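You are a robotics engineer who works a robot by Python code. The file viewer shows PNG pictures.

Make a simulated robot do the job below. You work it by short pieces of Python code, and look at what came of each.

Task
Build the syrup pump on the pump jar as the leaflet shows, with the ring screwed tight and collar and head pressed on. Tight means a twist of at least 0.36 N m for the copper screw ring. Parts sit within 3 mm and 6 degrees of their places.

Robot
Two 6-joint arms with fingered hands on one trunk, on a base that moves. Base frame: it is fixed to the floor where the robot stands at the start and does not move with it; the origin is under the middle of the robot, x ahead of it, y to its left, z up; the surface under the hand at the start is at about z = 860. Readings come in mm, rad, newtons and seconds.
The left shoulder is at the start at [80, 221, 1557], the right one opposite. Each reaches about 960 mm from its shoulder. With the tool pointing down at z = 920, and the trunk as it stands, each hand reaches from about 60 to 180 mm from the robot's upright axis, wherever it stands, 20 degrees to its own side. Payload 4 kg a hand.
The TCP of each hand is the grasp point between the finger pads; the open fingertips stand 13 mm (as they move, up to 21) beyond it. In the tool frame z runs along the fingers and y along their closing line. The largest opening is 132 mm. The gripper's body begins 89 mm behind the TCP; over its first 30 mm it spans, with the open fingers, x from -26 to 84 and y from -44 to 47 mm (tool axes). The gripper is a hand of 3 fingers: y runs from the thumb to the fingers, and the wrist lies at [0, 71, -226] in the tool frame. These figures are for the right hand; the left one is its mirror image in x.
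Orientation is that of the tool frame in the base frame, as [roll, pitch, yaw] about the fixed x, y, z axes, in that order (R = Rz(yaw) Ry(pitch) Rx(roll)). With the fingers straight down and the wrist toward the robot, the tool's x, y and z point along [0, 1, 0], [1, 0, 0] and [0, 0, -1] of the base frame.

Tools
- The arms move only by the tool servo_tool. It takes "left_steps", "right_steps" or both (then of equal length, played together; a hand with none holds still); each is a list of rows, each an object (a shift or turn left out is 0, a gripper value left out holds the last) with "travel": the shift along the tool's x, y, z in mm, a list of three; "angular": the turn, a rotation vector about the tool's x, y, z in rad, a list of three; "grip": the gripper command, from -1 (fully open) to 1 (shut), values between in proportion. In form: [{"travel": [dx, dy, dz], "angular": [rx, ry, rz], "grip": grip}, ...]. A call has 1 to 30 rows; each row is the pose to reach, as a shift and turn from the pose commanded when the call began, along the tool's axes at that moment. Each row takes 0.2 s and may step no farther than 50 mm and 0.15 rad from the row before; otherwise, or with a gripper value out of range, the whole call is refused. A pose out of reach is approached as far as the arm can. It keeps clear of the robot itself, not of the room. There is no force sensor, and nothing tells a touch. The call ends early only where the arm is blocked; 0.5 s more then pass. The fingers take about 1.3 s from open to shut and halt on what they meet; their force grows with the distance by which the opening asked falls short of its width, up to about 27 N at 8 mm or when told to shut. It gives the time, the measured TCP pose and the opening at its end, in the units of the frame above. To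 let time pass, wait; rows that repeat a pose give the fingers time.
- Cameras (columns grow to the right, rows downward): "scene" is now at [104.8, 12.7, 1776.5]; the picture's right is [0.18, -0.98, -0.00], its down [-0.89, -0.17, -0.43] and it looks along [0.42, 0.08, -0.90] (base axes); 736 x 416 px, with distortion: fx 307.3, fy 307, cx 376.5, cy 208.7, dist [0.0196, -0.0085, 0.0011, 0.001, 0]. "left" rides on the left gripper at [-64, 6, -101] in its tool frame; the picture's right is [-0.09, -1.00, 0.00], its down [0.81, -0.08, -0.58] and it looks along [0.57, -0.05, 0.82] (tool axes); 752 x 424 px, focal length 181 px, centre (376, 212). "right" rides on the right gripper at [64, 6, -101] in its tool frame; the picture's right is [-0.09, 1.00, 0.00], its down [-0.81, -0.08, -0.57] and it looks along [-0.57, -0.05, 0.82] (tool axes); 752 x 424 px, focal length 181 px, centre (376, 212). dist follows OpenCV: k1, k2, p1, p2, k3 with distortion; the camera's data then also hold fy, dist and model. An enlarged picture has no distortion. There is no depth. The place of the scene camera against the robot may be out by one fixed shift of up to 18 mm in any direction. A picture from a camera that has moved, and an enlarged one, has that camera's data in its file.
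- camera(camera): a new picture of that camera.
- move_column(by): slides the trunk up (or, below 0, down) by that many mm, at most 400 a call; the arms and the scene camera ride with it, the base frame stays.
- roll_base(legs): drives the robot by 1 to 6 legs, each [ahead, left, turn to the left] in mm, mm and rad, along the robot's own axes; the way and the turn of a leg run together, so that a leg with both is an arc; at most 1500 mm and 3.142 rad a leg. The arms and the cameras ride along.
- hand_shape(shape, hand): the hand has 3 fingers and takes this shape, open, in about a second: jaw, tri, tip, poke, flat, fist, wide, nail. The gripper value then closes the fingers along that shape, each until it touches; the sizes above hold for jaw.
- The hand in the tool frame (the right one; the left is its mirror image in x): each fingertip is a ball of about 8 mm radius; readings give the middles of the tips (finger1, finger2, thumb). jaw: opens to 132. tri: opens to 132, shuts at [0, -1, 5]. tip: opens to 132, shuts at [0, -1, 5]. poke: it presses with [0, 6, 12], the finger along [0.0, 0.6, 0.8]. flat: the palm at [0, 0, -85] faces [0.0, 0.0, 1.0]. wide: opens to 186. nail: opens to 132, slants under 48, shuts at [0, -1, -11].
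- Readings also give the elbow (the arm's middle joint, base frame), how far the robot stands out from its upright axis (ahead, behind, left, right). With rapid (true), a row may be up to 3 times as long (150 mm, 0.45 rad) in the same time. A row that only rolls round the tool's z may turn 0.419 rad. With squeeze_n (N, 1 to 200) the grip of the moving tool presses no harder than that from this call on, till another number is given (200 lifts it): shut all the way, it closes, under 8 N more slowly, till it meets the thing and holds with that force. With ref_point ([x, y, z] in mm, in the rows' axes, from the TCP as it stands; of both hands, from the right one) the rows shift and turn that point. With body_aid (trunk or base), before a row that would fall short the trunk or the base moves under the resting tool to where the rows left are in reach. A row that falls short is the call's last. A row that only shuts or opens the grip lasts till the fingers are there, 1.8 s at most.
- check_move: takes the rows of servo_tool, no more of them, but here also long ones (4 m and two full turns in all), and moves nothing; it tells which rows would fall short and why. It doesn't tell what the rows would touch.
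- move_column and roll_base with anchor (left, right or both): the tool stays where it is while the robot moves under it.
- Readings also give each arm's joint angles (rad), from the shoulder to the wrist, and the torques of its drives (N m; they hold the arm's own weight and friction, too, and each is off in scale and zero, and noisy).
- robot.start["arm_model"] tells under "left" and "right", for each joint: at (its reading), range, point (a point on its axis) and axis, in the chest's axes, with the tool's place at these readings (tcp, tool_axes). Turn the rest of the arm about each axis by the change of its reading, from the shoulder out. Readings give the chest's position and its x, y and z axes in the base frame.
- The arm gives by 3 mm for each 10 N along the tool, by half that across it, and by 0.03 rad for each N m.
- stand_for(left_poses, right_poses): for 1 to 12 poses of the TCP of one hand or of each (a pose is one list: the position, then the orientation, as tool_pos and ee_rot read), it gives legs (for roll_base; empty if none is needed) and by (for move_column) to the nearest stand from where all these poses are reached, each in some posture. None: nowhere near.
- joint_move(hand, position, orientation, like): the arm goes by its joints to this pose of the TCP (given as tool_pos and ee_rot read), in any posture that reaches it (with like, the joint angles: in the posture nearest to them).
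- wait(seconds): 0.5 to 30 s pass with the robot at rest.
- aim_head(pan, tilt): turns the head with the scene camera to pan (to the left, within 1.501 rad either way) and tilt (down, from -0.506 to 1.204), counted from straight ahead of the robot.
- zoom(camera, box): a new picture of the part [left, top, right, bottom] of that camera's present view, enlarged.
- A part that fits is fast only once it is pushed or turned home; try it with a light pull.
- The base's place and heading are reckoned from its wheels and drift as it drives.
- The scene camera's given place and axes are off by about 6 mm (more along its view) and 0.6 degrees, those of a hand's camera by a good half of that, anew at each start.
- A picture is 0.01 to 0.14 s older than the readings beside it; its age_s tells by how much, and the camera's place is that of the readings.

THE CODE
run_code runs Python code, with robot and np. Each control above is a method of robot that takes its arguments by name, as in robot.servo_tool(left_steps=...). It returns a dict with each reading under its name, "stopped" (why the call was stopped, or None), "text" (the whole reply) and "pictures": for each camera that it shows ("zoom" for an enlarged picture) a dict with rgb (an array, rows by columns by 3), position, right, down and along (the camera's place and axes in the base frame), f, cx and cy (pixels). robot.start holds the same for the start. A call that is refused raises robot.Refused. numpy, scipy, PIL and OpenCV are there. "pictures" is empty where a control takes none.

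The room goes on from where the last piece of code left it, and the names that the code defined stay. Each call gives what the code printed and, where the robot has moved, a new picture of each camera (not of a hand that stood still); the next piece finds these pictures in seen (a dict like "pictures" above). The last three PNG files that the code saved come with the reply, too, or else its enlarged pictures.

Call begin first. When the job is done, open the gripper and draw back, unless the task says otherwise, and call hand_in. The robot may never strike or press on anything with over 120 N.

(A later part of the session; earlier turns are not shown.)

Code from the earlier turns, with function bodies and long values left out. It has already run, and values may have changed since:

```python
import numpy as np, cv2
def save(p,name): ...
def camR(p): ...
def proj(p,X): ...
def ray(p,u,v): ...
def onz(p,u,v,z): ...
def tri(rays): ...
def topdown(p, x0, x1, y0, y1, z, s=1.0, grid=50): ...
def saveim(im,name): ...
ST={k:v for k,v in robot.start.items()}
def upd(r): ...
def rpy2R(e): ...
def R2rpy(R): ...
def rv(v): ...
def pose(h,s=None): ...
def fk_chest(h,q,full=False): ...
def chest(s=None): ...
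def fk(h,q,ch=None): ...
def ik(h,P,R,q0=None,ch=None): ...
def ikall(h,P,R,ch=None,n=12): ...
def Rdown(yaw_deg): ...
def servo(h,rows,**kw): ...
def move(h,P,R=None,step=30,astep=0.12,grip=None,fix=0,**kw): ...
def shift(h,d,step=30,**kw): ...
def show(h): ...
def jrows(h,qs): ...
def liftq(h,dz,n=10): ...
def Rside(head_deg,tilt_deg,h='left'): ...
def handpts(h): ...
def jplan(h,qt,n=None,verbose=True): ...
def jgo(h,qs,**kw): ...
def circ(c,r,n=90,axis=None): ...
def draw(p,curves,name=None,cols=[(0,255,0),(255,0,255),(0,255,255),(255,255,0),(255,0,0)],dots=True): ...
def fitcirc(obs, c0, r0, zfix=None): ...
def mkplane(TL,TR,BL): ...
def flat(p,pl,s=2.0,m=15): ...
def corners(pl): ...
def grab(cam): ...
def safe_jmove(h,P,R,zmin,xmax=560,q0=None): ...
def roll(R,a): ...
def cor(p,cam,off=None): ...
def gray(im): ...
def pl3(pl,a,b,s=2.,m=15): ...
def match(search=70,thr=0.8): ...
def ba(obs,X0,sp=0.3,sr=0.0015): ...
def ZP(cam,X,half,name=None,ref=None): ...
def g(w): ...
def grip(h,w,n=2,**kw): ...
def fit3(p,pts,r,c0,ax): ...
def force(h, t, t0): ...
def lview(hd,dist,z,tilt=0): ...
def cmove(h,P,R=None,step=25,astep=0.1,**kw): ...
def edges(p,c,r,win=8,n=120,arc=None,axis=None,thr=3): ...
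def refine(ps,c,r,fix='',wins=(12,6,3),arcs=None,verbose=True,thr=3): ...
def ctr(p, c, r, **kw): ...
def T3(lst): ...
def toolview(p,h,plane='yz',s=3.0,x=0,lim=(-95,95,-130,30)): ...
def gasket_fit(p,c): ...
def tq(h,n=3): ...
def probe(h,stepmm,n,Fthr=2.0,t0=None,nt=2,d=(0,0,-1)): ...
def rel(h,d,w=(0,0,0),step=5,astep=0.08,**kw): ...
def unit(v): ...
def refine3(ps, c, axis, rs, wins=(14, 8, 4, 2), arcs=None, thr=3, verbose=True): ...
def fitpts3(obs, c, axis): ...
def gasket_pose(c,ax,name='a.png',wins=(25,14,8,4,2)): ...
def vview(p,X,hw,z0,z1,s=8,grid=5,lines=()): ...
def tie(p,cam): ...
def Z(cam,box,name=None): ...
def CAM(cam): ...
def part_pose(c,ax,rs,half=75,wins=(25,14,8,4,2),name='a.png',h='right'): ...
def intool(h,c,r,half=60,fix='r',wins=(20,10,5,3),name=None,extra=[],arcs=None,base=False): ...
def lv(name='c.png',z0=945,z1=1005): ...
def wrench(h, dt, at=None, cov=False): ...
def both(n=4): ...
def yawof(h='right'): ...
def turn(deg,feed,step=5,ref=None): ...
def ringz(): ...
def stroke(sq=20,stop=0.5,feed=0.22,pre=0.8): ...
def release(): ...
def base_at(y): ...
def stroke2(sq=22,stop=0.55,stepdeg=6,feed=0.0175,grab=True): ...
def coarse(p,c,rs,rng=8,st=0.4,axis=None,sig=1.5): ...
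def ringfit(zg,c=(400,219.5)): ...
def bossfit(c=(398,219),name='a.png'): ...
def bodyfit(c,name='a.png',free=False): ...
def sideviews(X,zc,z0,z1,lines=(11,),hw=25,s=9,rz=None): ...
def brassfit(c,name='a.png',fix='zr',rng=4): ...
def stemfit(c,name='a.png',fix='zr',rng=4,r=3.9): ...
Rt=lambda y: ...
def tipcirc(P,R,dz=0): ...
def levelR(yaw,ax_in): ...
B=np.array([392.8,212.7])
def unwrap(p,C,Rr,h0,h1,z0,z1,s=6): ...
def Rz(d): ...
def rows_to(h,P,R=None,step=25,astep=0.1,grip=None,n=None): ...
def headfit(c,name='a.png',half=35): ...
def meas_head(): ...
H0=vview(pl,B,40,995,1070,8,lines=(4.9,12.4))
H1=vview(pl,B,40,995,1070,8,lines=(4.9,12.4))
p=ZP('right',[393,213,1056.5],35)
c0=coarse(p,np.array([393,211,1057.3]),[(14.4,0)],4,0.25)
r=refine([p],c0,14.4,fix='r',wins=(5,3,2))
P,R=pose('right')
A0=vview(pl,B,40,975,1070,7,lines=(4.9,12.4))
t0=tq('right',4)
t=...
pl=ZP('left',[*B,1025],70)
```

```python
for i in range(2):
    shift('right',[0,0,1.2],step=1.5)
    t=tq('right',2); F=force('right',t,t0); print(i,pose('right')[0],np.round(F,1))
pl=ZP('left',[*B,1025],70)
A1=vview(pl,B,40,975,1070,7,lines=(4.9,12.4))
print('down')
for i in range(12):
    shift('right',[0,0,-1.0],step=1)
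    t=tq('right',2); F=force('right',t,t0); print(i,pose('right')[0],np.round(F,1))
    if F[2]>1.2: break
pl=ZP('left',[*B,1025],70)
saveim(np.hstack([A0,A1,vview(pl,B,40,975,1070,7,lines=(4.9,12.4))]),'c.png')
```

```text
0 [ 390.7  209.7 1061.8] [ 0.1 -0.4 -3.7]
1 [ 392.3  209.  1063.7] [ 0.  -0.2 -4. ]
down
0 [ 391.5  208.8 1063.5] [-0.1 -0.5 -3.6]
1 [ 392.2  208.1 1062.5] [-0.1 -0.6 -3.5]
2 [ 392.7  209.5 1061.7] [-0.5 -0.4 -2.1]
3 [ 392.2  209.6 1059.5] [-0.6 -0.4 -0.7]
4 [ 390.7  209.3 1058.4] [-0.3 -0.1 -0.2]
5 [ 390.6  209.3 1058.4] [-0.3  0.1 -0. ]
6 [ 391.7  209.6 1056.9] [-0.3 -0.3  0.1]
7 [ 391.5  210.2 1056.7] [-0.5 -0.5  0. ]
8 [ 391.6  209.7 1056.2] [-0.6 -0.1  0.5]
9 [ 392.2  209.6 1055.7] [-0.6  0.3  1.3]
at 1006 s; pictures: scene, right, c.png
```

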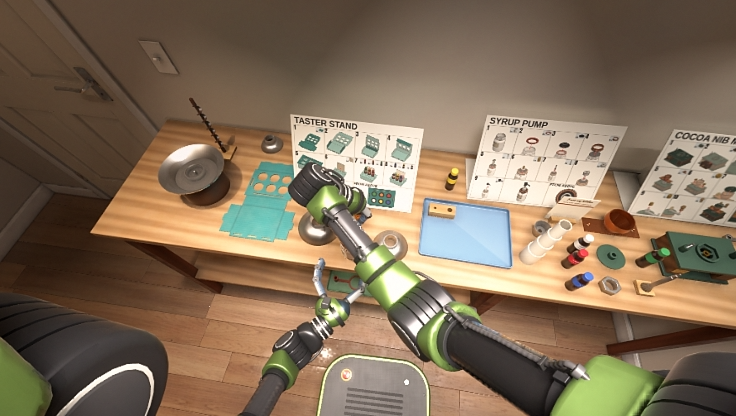

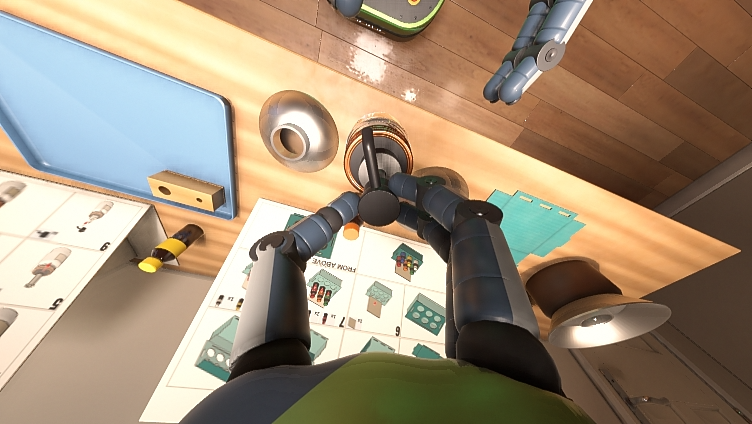

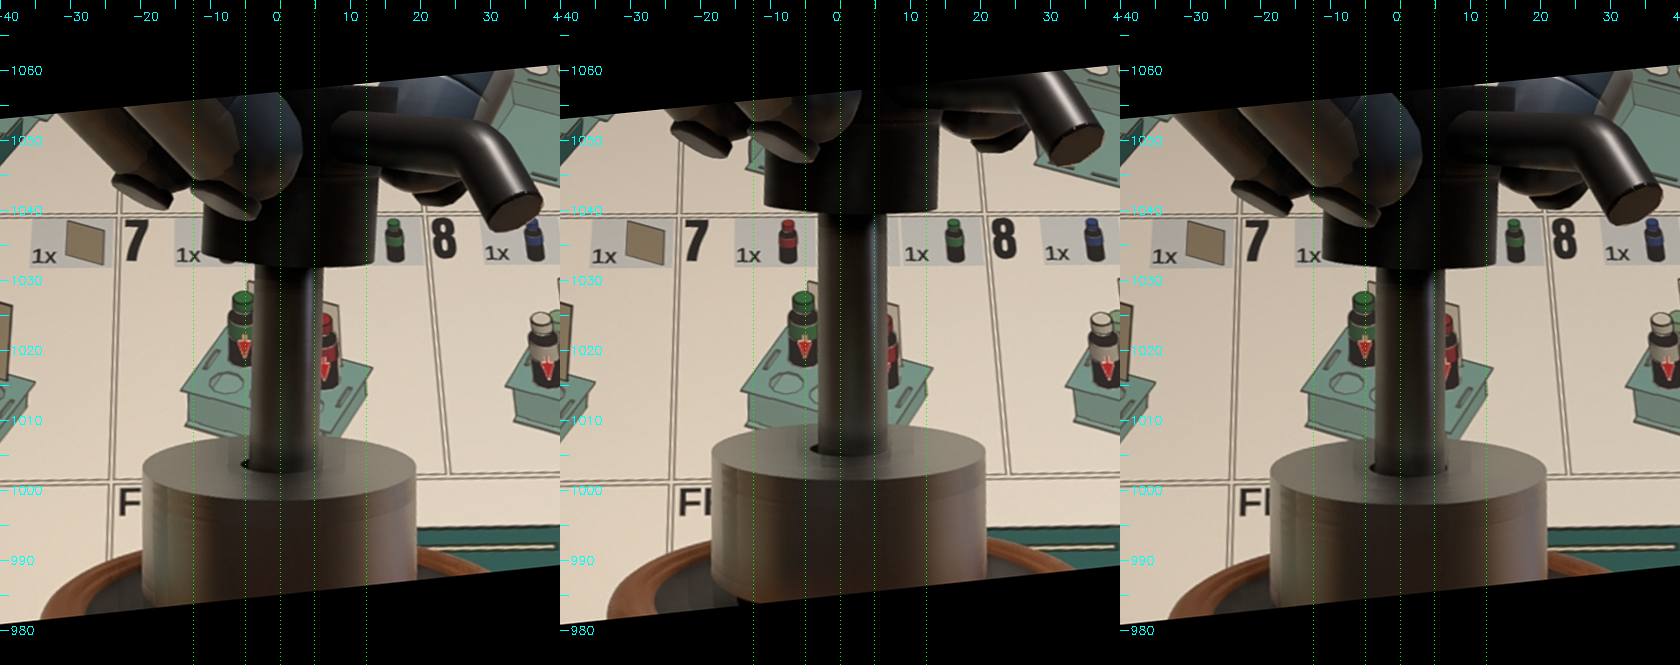

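```python
for i in range(2):
    shift('right',[0,0,-0.8],step=1)
    t=tq('right',2); F=force('right',t,t0); print(i,pose('right')[0],np.round(F,1))
shift('right',[0,0,1.2],step=1.2)
grip('right',26,3); grip('right',45,3)
shift('right',[0,0,24],step=8)
show('right')
p=ZP('right',[392,212,1056.5],35)
c0=coarse(p,np.array([392,211,1057]),[(14.4,0)],4,0.25)
r=refine([p],c0,14.4,fix='r',wins=(5,3,2)); hh=r[:3].copy()
p2=ZP('right',[*B,1003.6],55)
c0=coarse(p2,np.array([*B,1003.6]),[(19.5,0)],4,0.3)
r2=refine([p2],c0,19.5,fix='r',wins=(5,3,2)); cc=r2[:3].copy()
draw(p2,[circ(cc,19.5)],'a.png')
print('head-collar',hh-cc)
pl=ZP('left',[*B,1025],80)
saveim(vview(pl,B,45,975,1070,7,lines=(4.9,12.4)),'c.png')
p=ZP('right',hh+np.array([-18,-9,-7]),45)
saveim(topdown(p,hh[0]-55,hh[0]+20,hh[1]-40,hh[1]+20,hh[2]-7,9,5),'t.png')
```

```text
0 [ 392.4  209.6 1055.3] [-0.9  0.   2.6]
1 [ 393.   209.5 1053. ] [-0.7 -0.4  3.3]
right width 24.6 tips [[12.3, 21.0, 5.7], [-12.1, 20.2, 5.2], [-0.2, -20.8, 3.4]]
right width 43.1 tips [[12.7, 31.5, 4.8], [-11.5, 30.1, 5.6], [-0.2, -30.7, 5.2]]
right pos [ 391.9  210.5 1078. ] rpy [ 3.136 -0.001 -2.742] w 43.1 q [-0.799, 0.48, 0.0, 1.304, -0.7, -1.986, -1.398] tq [0.5, 16.9, 0.36, 6.39, -0.21, -0.43, 0.31]
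  c [ 389.77  212.45 1058.35] r 14.4 n [119] med 0.036
  c [ 390.65  212.71 1003.63] r 19.5 n [78] med 0.003
head-collar [-0.874 -0.26  54.713]
at 1012 s; pictures: scene, right, a.png, c.png, t.png
```

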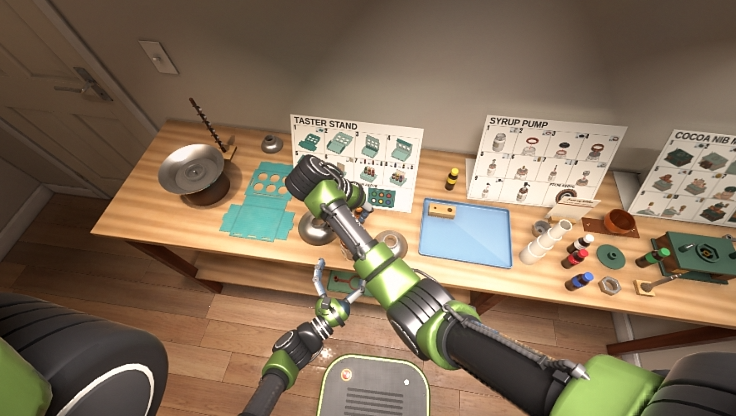

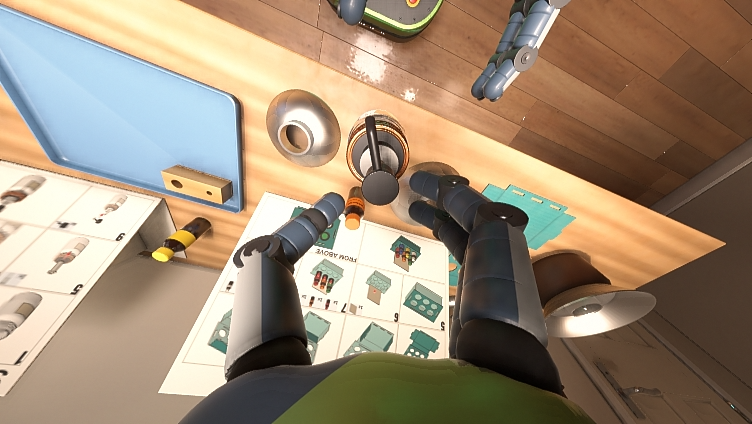

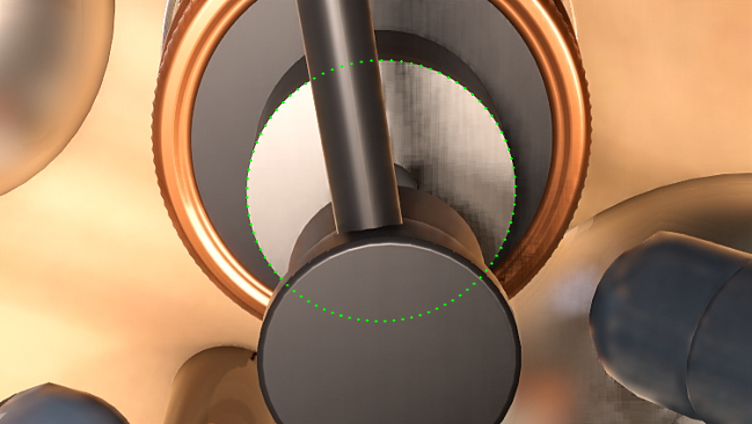

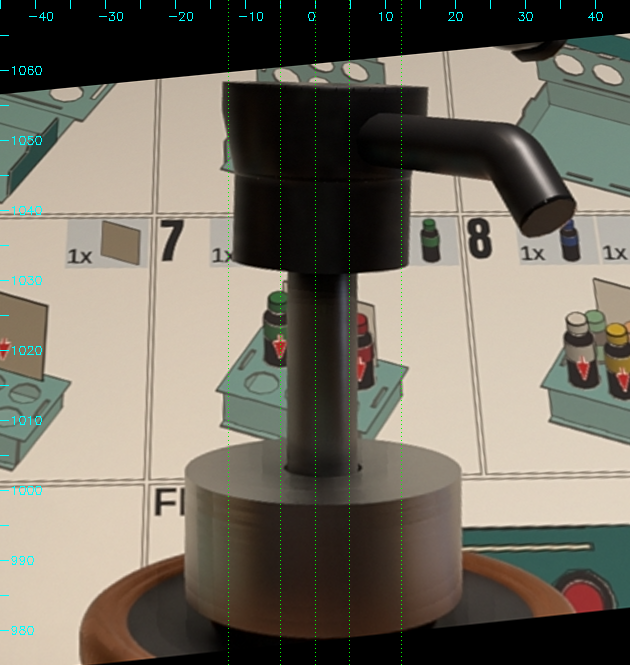

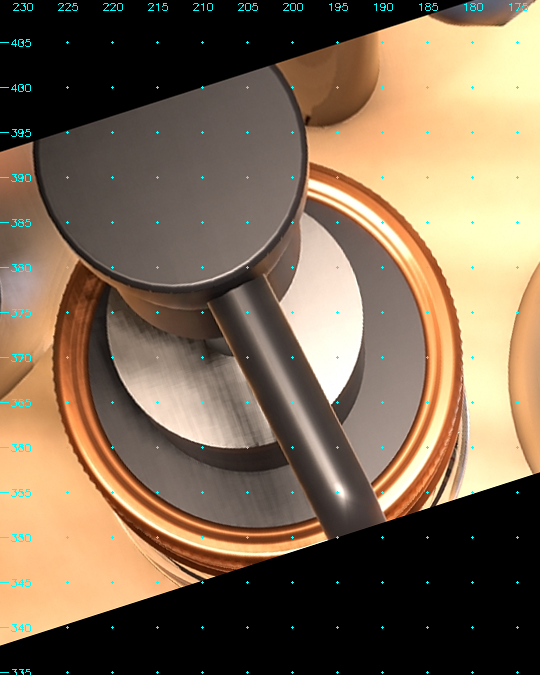

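```python
B=np.array([390.7,212.0])
pl=ZP('left',[*(B+np.array([-20,15])),915],55,'l.png')
saveim(np.hstack([unwrap(pl,B,r_,80,180,885,940,6) for r_ in (37.2,37.8)]),'u.png')
print({k:v for k,v in ST.items() if 'chest' in k or 'base' in k or 'stand' in k})
q0=np.array([-0.775,0.374,0,1.723,-0.527,-1.639,-2.346])
for dx,dy in ((0,370),(97,370),(97,450),(60,450)):
  for up in (0,-92):
    for z in (1080,983):
        o=ik('right',np.array([602-dx,575-dy,z-up]),Rdown(168),q0); print(dx,dy,up,z,np.round(o[0],2),round(float(o[1]),3))
ps=CAM('scene')
for nm,(u,v,z) in {'dish c':(191,167,960),'dish near':(200,195,960),'dish right':(224,165,960),'sheet nl':(220,232,862),'sheet nr':(288,240,862),'sheet fl':(262,162,862),'sheet fr':(291,166,862),'leaflet bl':(291,200,861)}.items():
    print(nm,np.round(onz(ps,u,v,z)))
saveim(topdown(ps,300,800,380,1000,862,1.4,50),'t.png')
```

```text
{'stands out': [536.0, 290.0, 304.0, 321.0], 'chest position': [-98.2, 102.4, 1584.5], 'chest axes': [[1.0, 0.0003, -0.0012], [-0.0003, 1.0, -0.001], [0.0012, 0.001, 1.0]]}
0 370 0 1080 [-0.55  0.88  0.    0.6  -0.55 -1.01 -2.2 ] 0.0
0 370 0 983 [-0.55  0.99  0.    0.12 -0.69 -0.68 -1.96] 0.138
0 370 -92 1080 [-0.55  0.85  0.    0.92 -0.48 -1.26 -2.36] 0.0
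0 370 -92 983 [-0.55  0.88  0.    0.57 -0.56 -0.99 -2.19] 0.0
97 370 0 1080 [-0.64  0.54  0.    1.21 -0.52 -1.28 -2.26] 0.0
97 370 0 983 [-0.64  0.57  0.    0.87 -0.6  -1.02 -2.09] 0.0
97 370 -92 1080 [-0.64  0.59  0.    1.39 -0.5  -1.49 -2.38] 0.0
97 370 -92 983 [-0.64  0.54  0.    1.19 -0.53 -1.27 -2.26] 0.0
97 450 0 1080 [-0.51  0.41  0.    1.41 -0.46 -1.29 -2.41] 0.0
97 450 0 983 [-0.51  0.41  0.    1.13 -0.51 -1.04 -2.27] 0.0
97 450 -92 1080 [-0.51  0.48  0.    1.58 -0.44 -1.51 -2.52] 0.0
97 450 -92 983 [-0.51  0.41  0.    1.4  -0.46 -1.28 -2.41] 0.0
60 450 0 1080 [-0.48  0.51  0.    1.26 -0.45 -1.23 -2.42] 0.0
60 450 0 983 [-0.48  0.53  0.    0.95 -0.52 -0.97 -2.26] 0.0
60 450 -92 1080 [-0.48  0.56  0.    1.44 -0.42 -1.44 -2.52] 0.0
60 450 -92 983 [-0.48  0.51  0.    1.25 -0.45 -1.22 -2.41] 0.0
dish c [603. 805. 960.]
dish near [496. 730. 960.]
dish right [624. 696. 960.]
sheet nl [414. 676. 862.]
sheet nr [410. 439. 862.]
sheet fl [725. 623. 862.]
sheet fr [718. 506. 862.]
leaflet bl [567. 468. 861.]
at 1012 s; pictures: l.png, u.png, t.png
```

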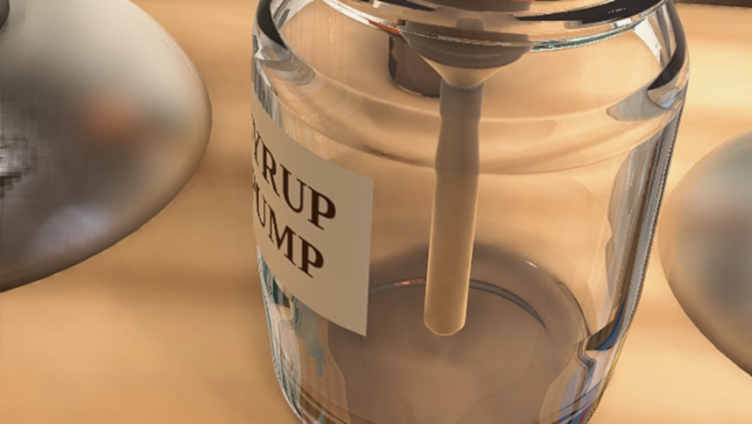

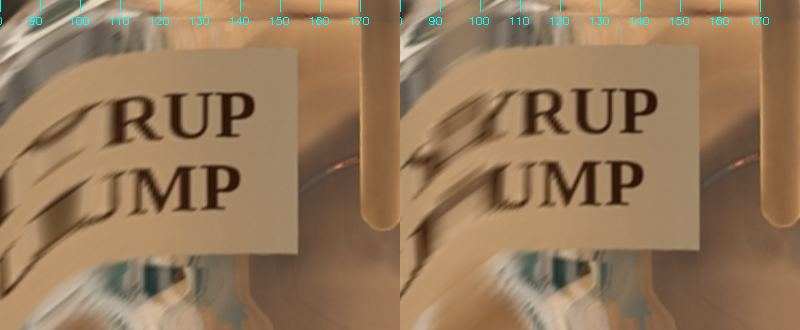

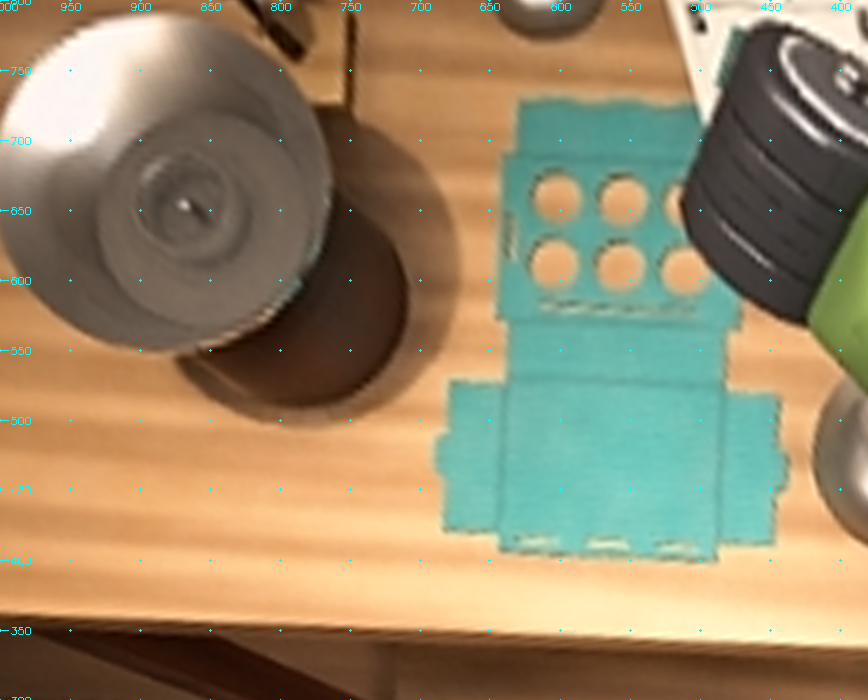

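```python
grip('right',90,5)
Rg=Rdown(113)
move('right',np.array([*B,1040.])-Rg@np.array([0,0.9,0]),Rg,step=12)
move('right',np.array([*B,1000.])-Rg@np.array([0,0.9,0]),Rg,step=10)
show('right')
p=ZP('right',[*B,1003.6],60)
c0=coarse(p,np.array([*B,1003.6]),[(19.5,0)],4,0.3)
r2=refine([p],c0,19.5,fix='r',wins=(5,3,2)); draw(p,[circ(r2[:3],19.5)],'a.png')
P,R=pose('right'); t=R.T@(r2[:3]-P); print('collar in tool',t)
pl=CAM('left'); saveim(pl['rgb'],'l.png')
```

```text
right width 90.7 tips [[12.6, 53.3, 4.7], [-12.3, 51.8, 5.7], [-0.2, -54.3, 4.8]]
right pos [ 389.8  209.4 1000.2] rpy [-3.135  0.002 -2.739] w 90.7 q [-0.805, 0.48, 0.0, 1.077, -0.661, -1.815, -1.246] tq [0.47, 16.16, 0.29, 5.89, -0.01, -0.42, 0.33]
  c [ 390.29  212.69 1003.06] r 19.5 n [87] med 0.006
collar in tool [-1.746  2.821 -2.872]
at 1017 s; pictures: scene, right, a.png, l.png
```

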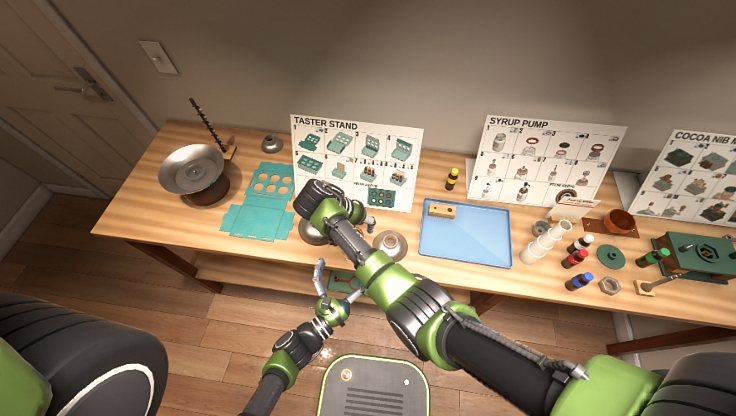

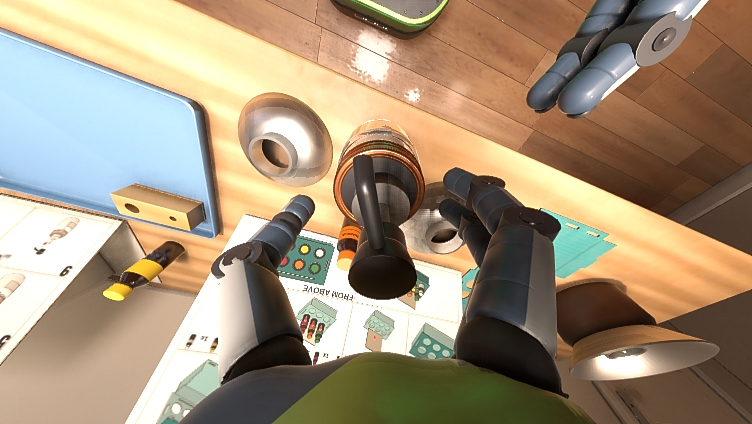

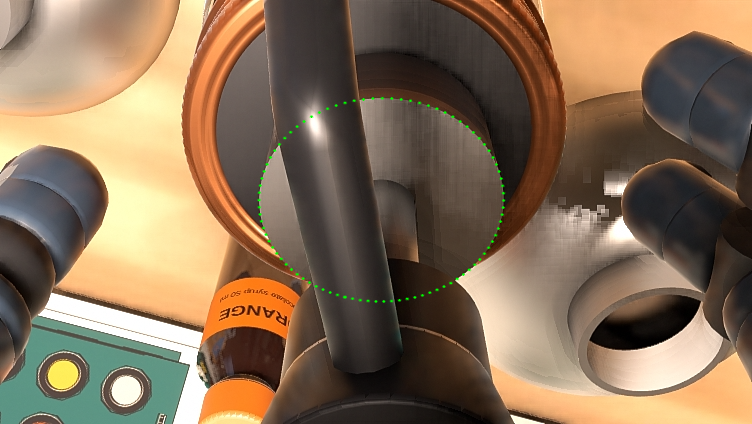

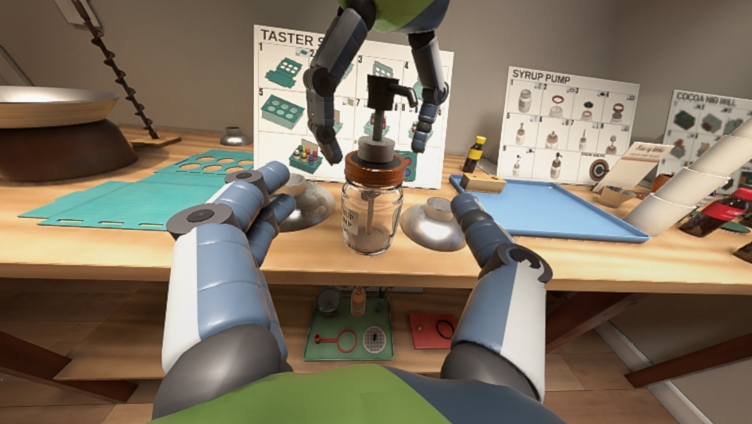

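```python
rel('right',[-1.6,1.8,9.5],[0,0,0],step=5)
rel('right',[0,0,9.5],[0,0,0],step=5)
show('right')
grip('right',76,3,squeeze_n=8)
servo('right',[{'grip':1}]*6,squeeze_n=8)
show('right')
servo('right',[{'grip':1}]*4,squeeze_n=20)
show('right')
pl=ZP('left',[*B,975],150); J0=vview(pl,B,70,850,1085,3,lines=(39,))
t0=tq('right',3)
shift('right',[0,0,6],step=2)
shift('right',[0,0,14],step=4)
t=tq('right',3); print(np.round(force('right',t,t0),1)); show('right')
pl=ZP('left',[*B,975],150); saveim(np.hstack([J0,vview(pl,B,70,850,1085,3,lines=(39,))]),'c.png')
```

```text
right pos [390.2 212.9 980.5] rpy [-3.134  0.    -2.741] w 90.7 q [-0.808, 0.501, 0.0, 0.984, -0.651, -1.759, -1.199] tq [0.66, 16.7, 0.87, 5.72, -0.13, -0.43, 0.33]
right width 76.7 tips [[11.6, 46.1, 4.5], [-12.5, 46.3, 6.9], [-1.0, -47.2, 3.8]]
right pos [390.5 212.7 980.5] rpy [-3.134  0.001 -2.742] w 65.3 q [-0.808, 0.501, 0.0, 0.984, -0.651, -1.759, -1.199] tq [0.36, 17.19, 0.57, 6.46, 0.03, -0.46, 0.25]
right pos [390.4 212.9 980.4] rpy [-3.138  0.    -2.74 ] w 63.5 q [-0.808, 0.501, 0.0, 0.984, -0.651, -1.759, -1.199] tq [0.28, 16.2, 0.51, 6.31, -0.13, -0.54, 0.26]
[-0.2  0.  -3.2]
right pos [ 391.   212.6 1000.3] rpy [-3.137  0.001 -2.74 ] w 63.5 q [-0.808, 0.487, 0.0, 1.063, -0.66, -1.812, -1.239] tq [0.42, 18.52, 0.31, 6.94, -0.4, -0.59, 0.28]
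at 1027 s; pictures: scene, right, c.png
```

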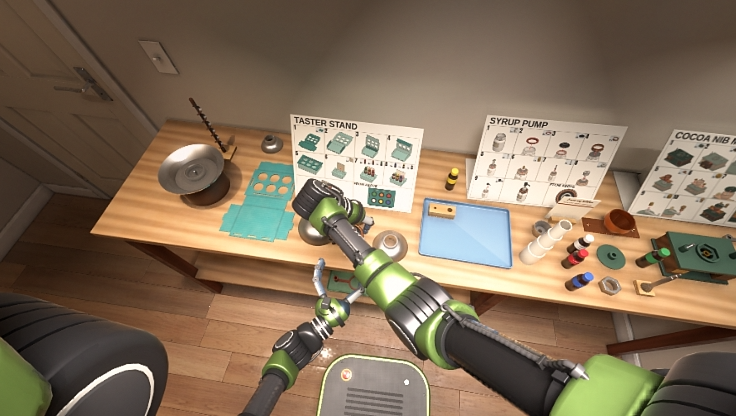

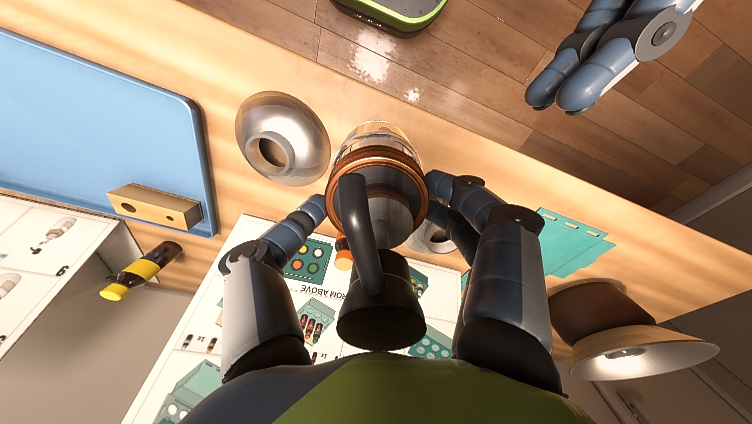

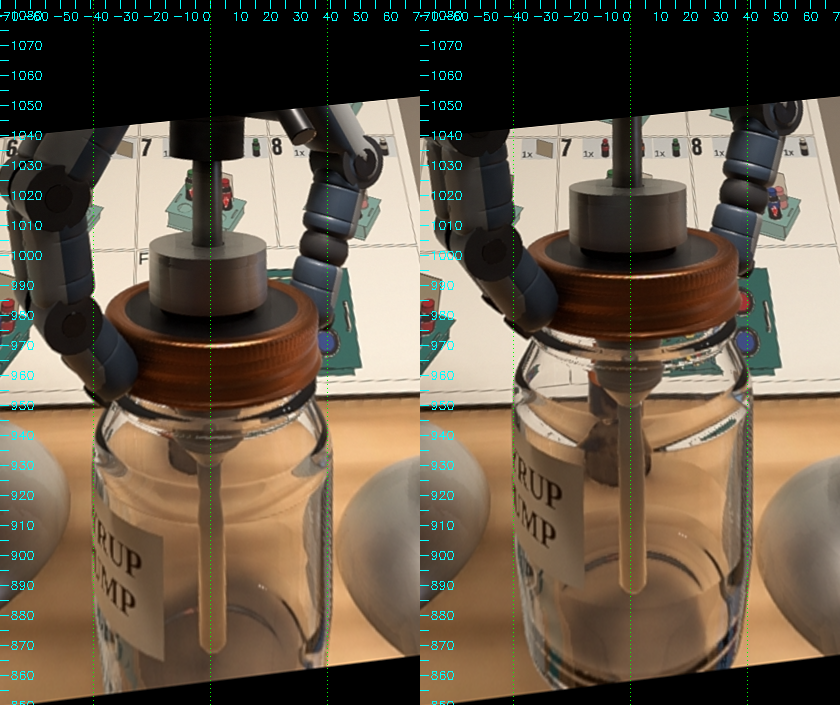

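```python
shift('right',[0,0,45],step=8)
P,R=pose('right')
cmove('right',np.array([P[0],P[1],1080.]),Rdown(168),step=8,astep=0.05)
show('right')
pl=CAM('left'); saveim(pl['rgb'],'l.png')
P,R=pose('right')
pl=ZP('left',[P[0],P[1],1010],90,'c.png')
```

```text
right pos [ 392.   211.5 1080.9] rpy [ 3.137  0.001 -1.78 ] w 63.5 q [-0.791, 0.304, 0.0, 1.58, -0.571, -1.477, -2.206] tq [1.07, 15.2, 0.59, 7.89, -0.24, 0.2, 0.23]
at 1034 s; pictures: scene, right, l.png, c.png
```

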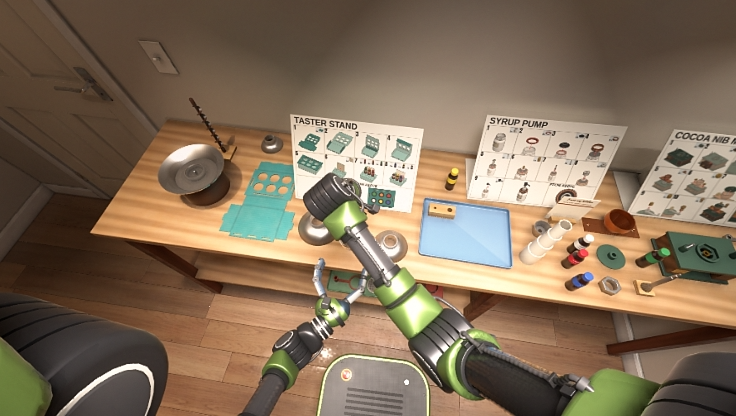

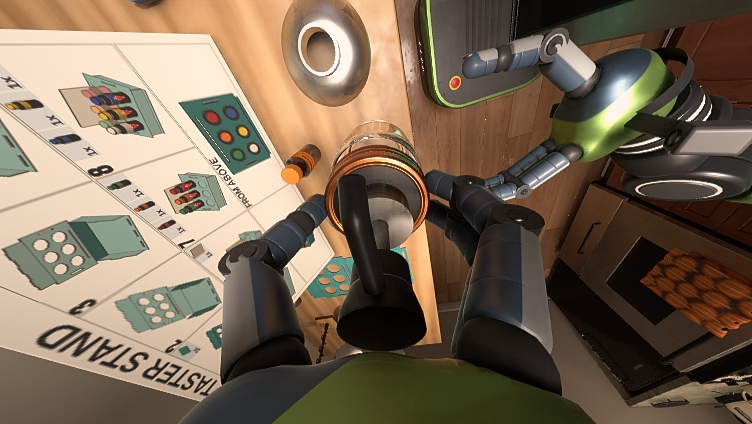

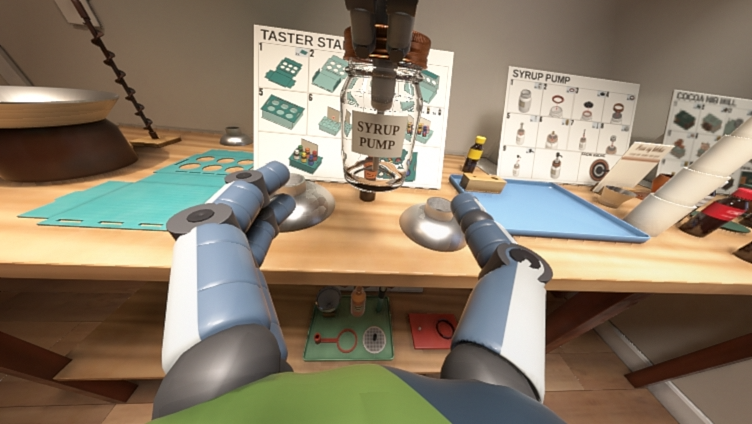

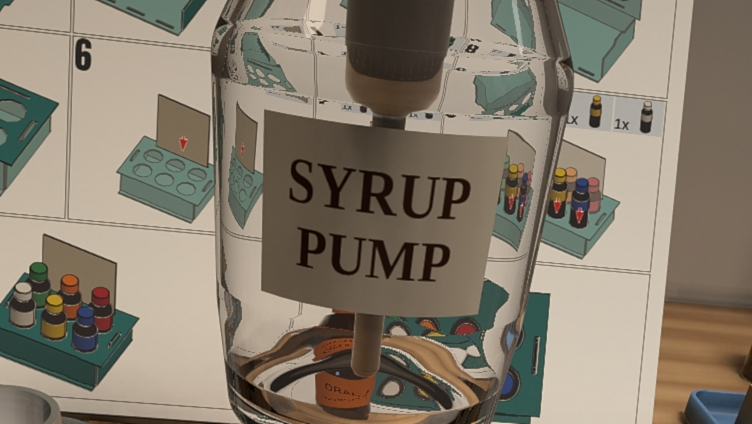

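```python
p=ZP('right',[P[0],P[1],1104],60)
Cj=P+R@np.array([0,0.9,0])
saveim(unwrap(pl,Cj[:2],37.8,110,240,985,1045,6),'u.png')
r_=robot.roll_base(legs=[[0,200,0]]); upd(r_); print(r_['stopped'])
show('right')
r_=robot.roll_base(legs=[[0,200,0]]); upd(r_); print(r_['stopped'])
show('right'); show('left')
print({k:v for k,v in r_.items() if 'base' in k or 'chest' in k})
```

```text
None
right pos [ 391.2  408.  1081.5] rpy [ 3.136  0.004 -1.782] w 36.2 q [-0.791, 0.304, 0.0, 1.583, -0.569, -1.478, -2.208] tq [0.11, 14.3, 0.68, 6.42, -0.01, 0.02, 0.26]
None
right pos [ 391.4  612.  1082.1] rpy [ 3.135  0.    -1.774] w 0.0 q [-0.791, 0.305, 0.0, 1.58, -0.569, -1.478, -2.208] tq [1.18, 12.86, 0.58, 6.55, -0.07, -0.02, 0.32]
left pos [292.1 621.7 989.3] rpy [-1.784  1.566 -1.856] w 107.4 q [-0.143, -0.504, 0.0, 1.382, 2.292, -0.901, -0.955] tq [-0.13, -3.44, -0.03, 6.69, 0.43, -0.72, -0.18]
{'chest position': [-96.8, 500.9, 1583.6], 'chest axes': [[1.0, 0.0037, -0.0011], [-0.0037, 1.0, -0.0023], [0.0011, 0.0023, 1.0]]}
at 1039 s; pictures: scene, right, left, u.png
```

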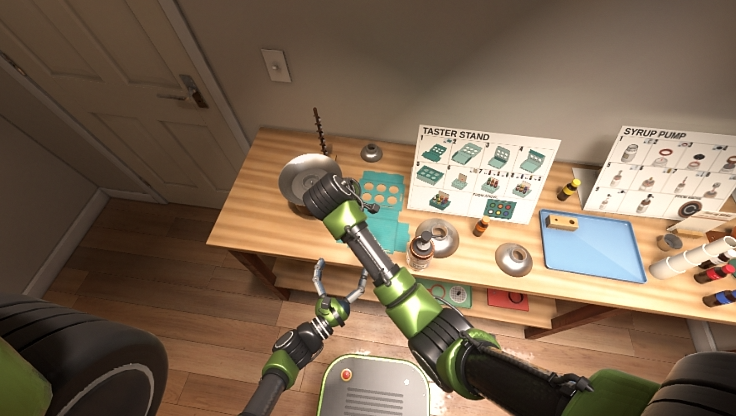

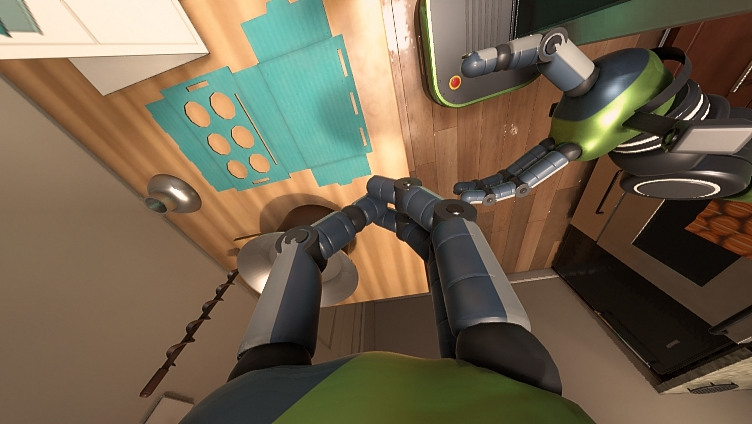

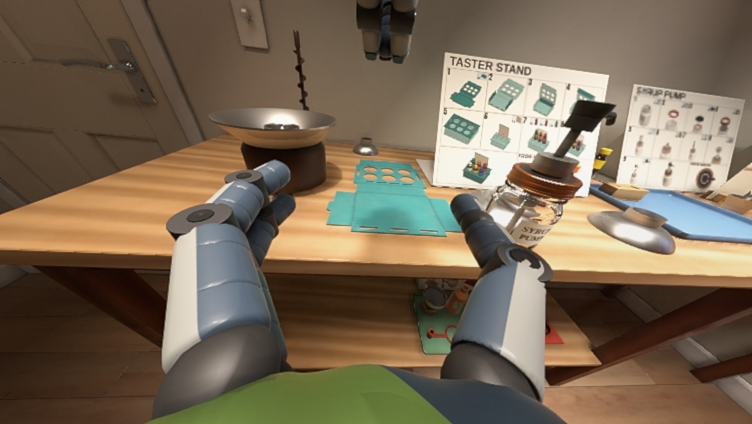

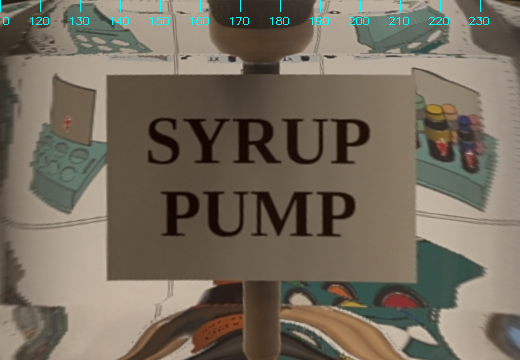

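```python
ps=Z('scene',[385,205,465,285],'s.png')
pl=Z('left',[470,80,640,260],'l.png')
ps2=CAM('scene')
saveim(topdown(ps2,280,620,50,700,861,1.6,50),'t.png')
```

```text
at 1039 s; pictures: s.png, l.png, t.png
```

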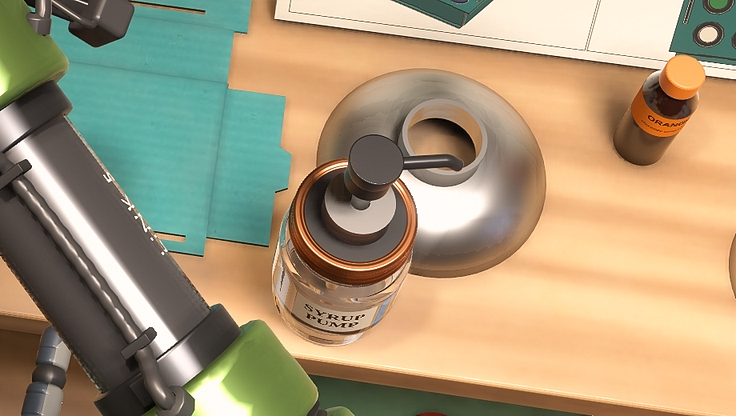

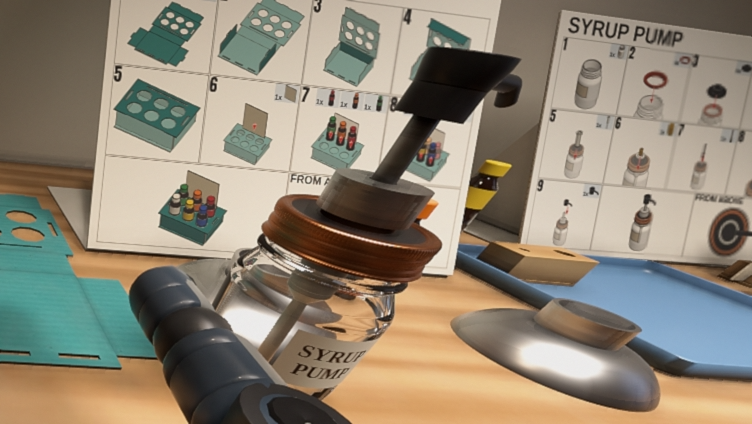

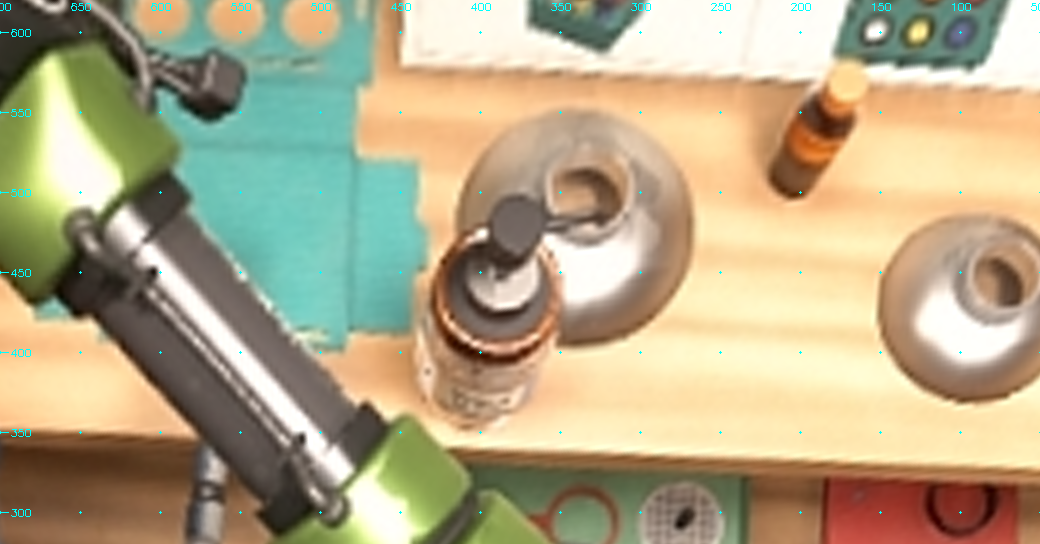

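```python
grip('right',90,6)
cmove('right',np.array([391,612,1120.]),Rdown(168),step=20)
cmove('right',np.array([391,405,1120.]),Rdown(150),step=30)
show('right')
Bn=np.array([390,405.])
p=ZP('right',[*Bn,985],70)
c0=coarse(p,np.array([*Bn,1003.6]),[(19.5,0)],15,0.6); print(c0)
r2=refine([p],c0,19.5,fix='r',wins=(6,4,2))
c1=coarse(p,np.array([r2[0],r2[1],1058]),[(14.4,0)],5,0.3)
p1=ZP('right',c1,35)
r1=refine([p1],c1,14.4,fix='r',wins=(6,4,2))
draw(p,[circ(r2[:3],19.5),circ(r1[:3],14.4),circ([r2[0],r2[1],982.3],35.5),circ([r2[0],r2[1],862],38)],'a.png')
pb=ZP('right',[420,390,865],110,'b.png')
```

```text
right width 90.1 tips [[12.0, 51.5, 5.5], [-12.2, 52.9, 4.6], [0.0, -54.1, 3.2]]
right pos [ 390.3  403.9 1119.7] rpy [ 3.133  0.004 -2.088] w 90.1 q [-0.431, 0.073, 0.0, 2.005, -0.546, -1.621, -2.344] tq [-0.1, 9.58, 0.42, 6.11, -0.07, 0.04, 0.26]
[ 392.4  418.2 1003.6]
  c [393.59 419.91 999.13] r 19.5 n [120] med 0.053
  c [ 386.34  417.57 1075.39] r 14.4 n [21] med 0.077
at 1044 s; pictures: scene, right, a.png, b.png
```

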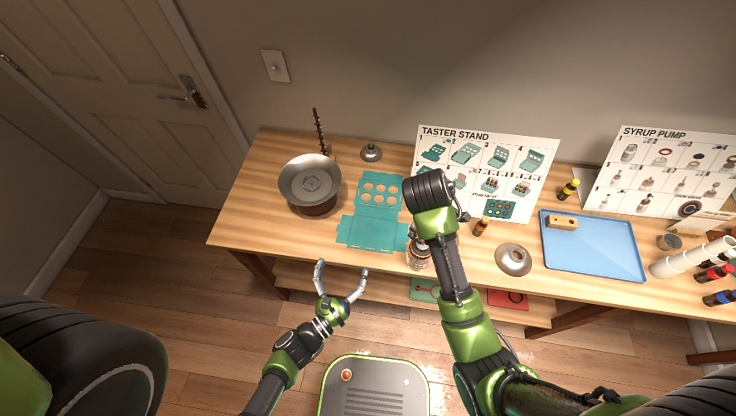

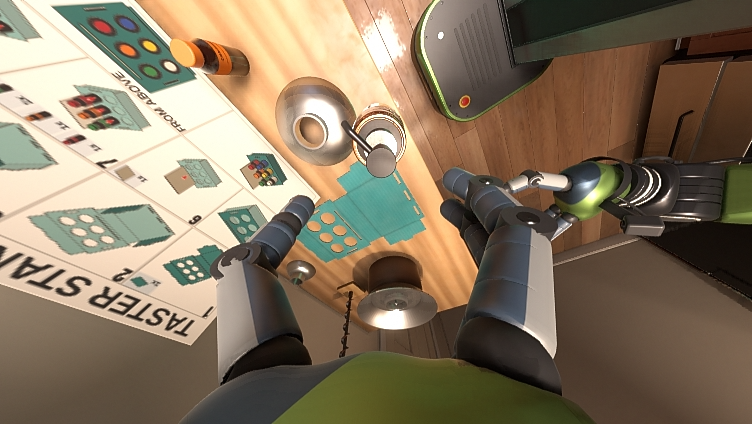

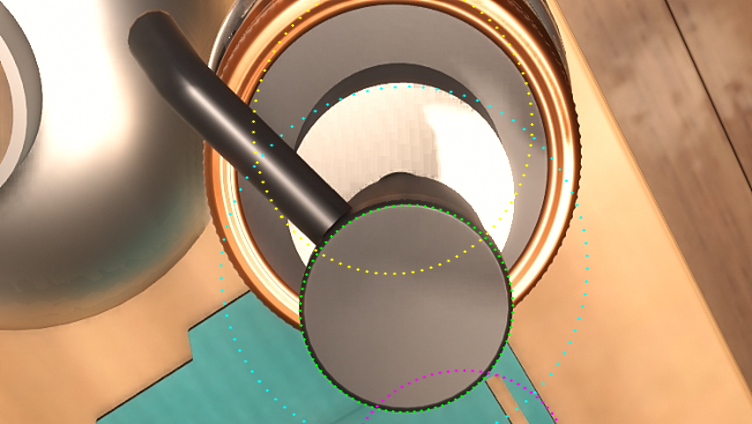

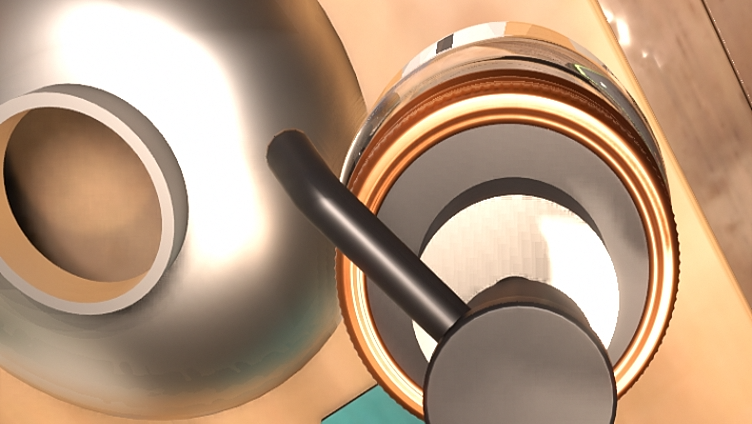

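```python
c0=onz(p,401,186,1003.6); c1=onz(p,406,308,1058); print(c0,c1)
c0=coarse(p,c0,[(19.5,0)],2,0.25)
r2=refine([p],c0,19.5,fix='r',wins=(5,3,2))
r1=refine([p],c1,14.4,fix='r',wins=(6,4,2))
draw(p,[circ(r2[:3],19.5),circ(r1[:3],14.4),circ([r2[0],r2[1],982.3],33),circ([r2[0],r2[1],862],36)],'a.png')
pw=ZP('right',[430,390,900],200)
saveim(topdown(pw,330,570,250,490,861,3.5,20),'t.png')
saveim(topdown(pb,360,460,340,440,1051,7,10),'u.png')
```

```text
[ 381.149  399.452 1003.6  ] [ 382.61   400.504 1058.   ]
  c [ 383.04  402.03 1003.79] r 19.5 n [78] med 0.004
  c [ 382.72  400.53 1058.08] r 14.4 n [117] med 0.049
at 1044 s; pictures: a.png, t.png, u.png
```

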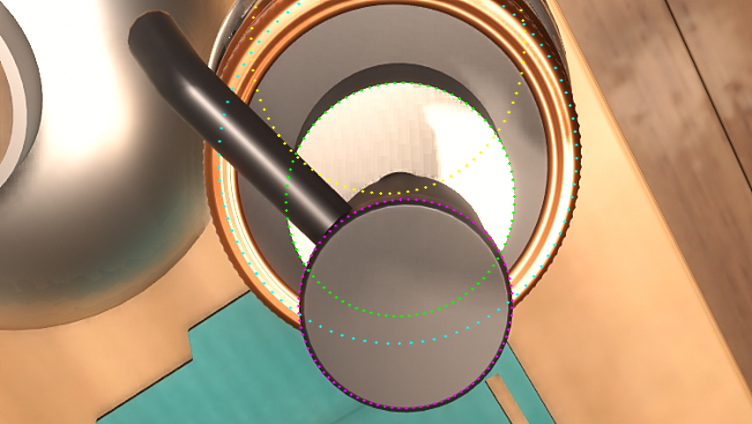

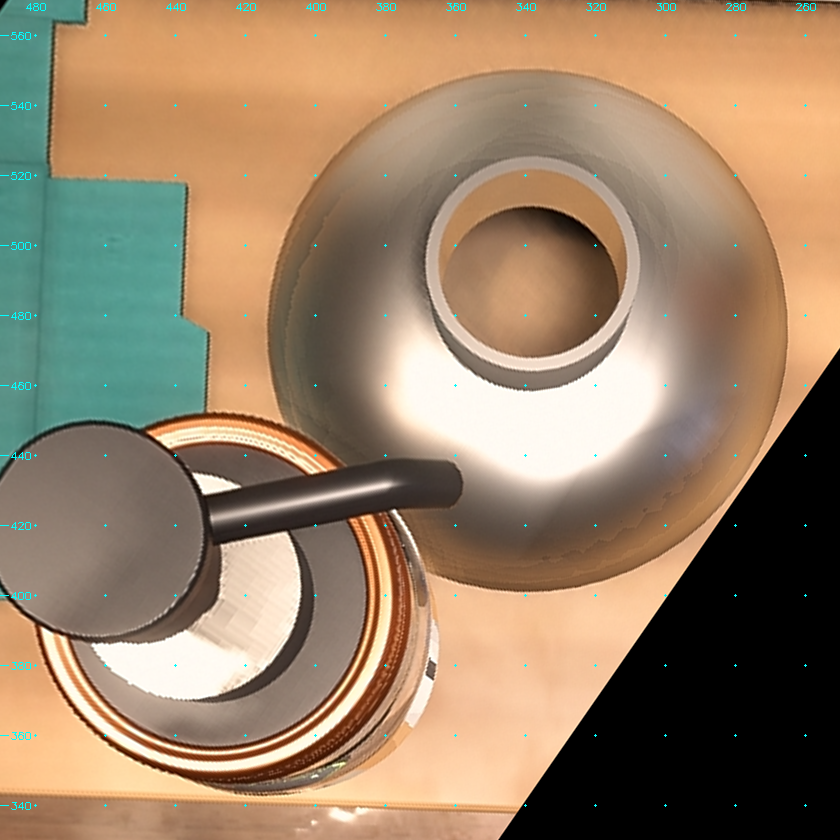

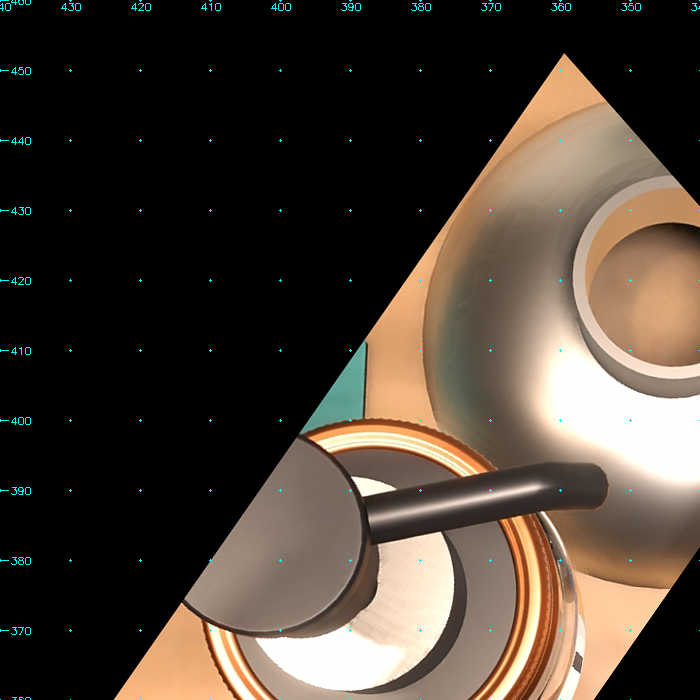

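```python
B=r2[:2].copy()
ps=ZP('scene',[*B,915],70)
saveim(unwrap(ps,B,37.8,120,250,880,945,6),'u.png')
r_=robot.roll_base(legs=[[55,-40,0]]); upd(r_); print(r_['stopped'])
show('right'); show('left'); print(r_['chest position'])
q0=np.array([-0.775,0.374,0,1.723,-0.527,-1.639,-2.346])
for P_,y_ in [((383,402,975),165),((383,402,975),175),((383,402,1085),165),((450,570,975),165),((450,570,975),145),((602,575,975),165),((602,575,975),150),((602,575,1090),150)]:
    o=ik('right',np.array(P_,float),Rdown(y_),q0); print(P_,y_,np.round(o[0],2),round(float(o[1]),3))
```

```text
None
right pos [ 442.9  366.1 1121.4] rpy [ 3.137  0.004 -2.092] w 90.2 q [-0.431, 0.075, 0.0, 2.005, -0.546, -1.621, -2.344] tq [0.92, 10.05, 0.27, 6.01, 0.0, 0.18, 0.19]
left pos [343.5 581.3 990.3] rpy [-1.08   1.567 -1.155] w 107.4 q [-0.145, -0.506, 0.0, 1.382, 2.293, -0.901, -0.955] tq [0.47, -2.89, -0.24, 6.65, 0.44, -0.61, -0.18]
[-44.9, 460.5, 1584.6]
(383, 402, 975) 165 [-0.57 -0.13  0.    1.78 -0.53 -1.2  -2.23] 0.0
(383, 402, 975) 175 [-0.54 -0.15  0.    1.8  -0.44 -1.1  -2.42] 0.0
(383, 402, 1085) 165 [-0.57 -0.08  0.    2.07 -0.49 -1.48 -2.39] 0.0
(450, 570, 975) 165 [-0.78  0.31  0.    1.25 -0.63 -1.24 -1.98] 0.0
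(450, 570, 975) 145 [-0.8   0.39  0.    1.14 -0.69 -1.44 -1.67] 0.0
(602, 575, 975) 165 [-0.61  0.88  0.    0.27 -0.74 -0.81 -1.83] 0.011
(602, 575, 975) 150 [-0.63  0.96  0.    0.12 -0.79 -0.93 -1.56] 0.085
(602, 575, 1090) 150 [-0.63  0.76  0.    0.85 -0.65 -1.34 -1.92] 0.0
at 1046 s; pictures: scene, right, left, u.png
```

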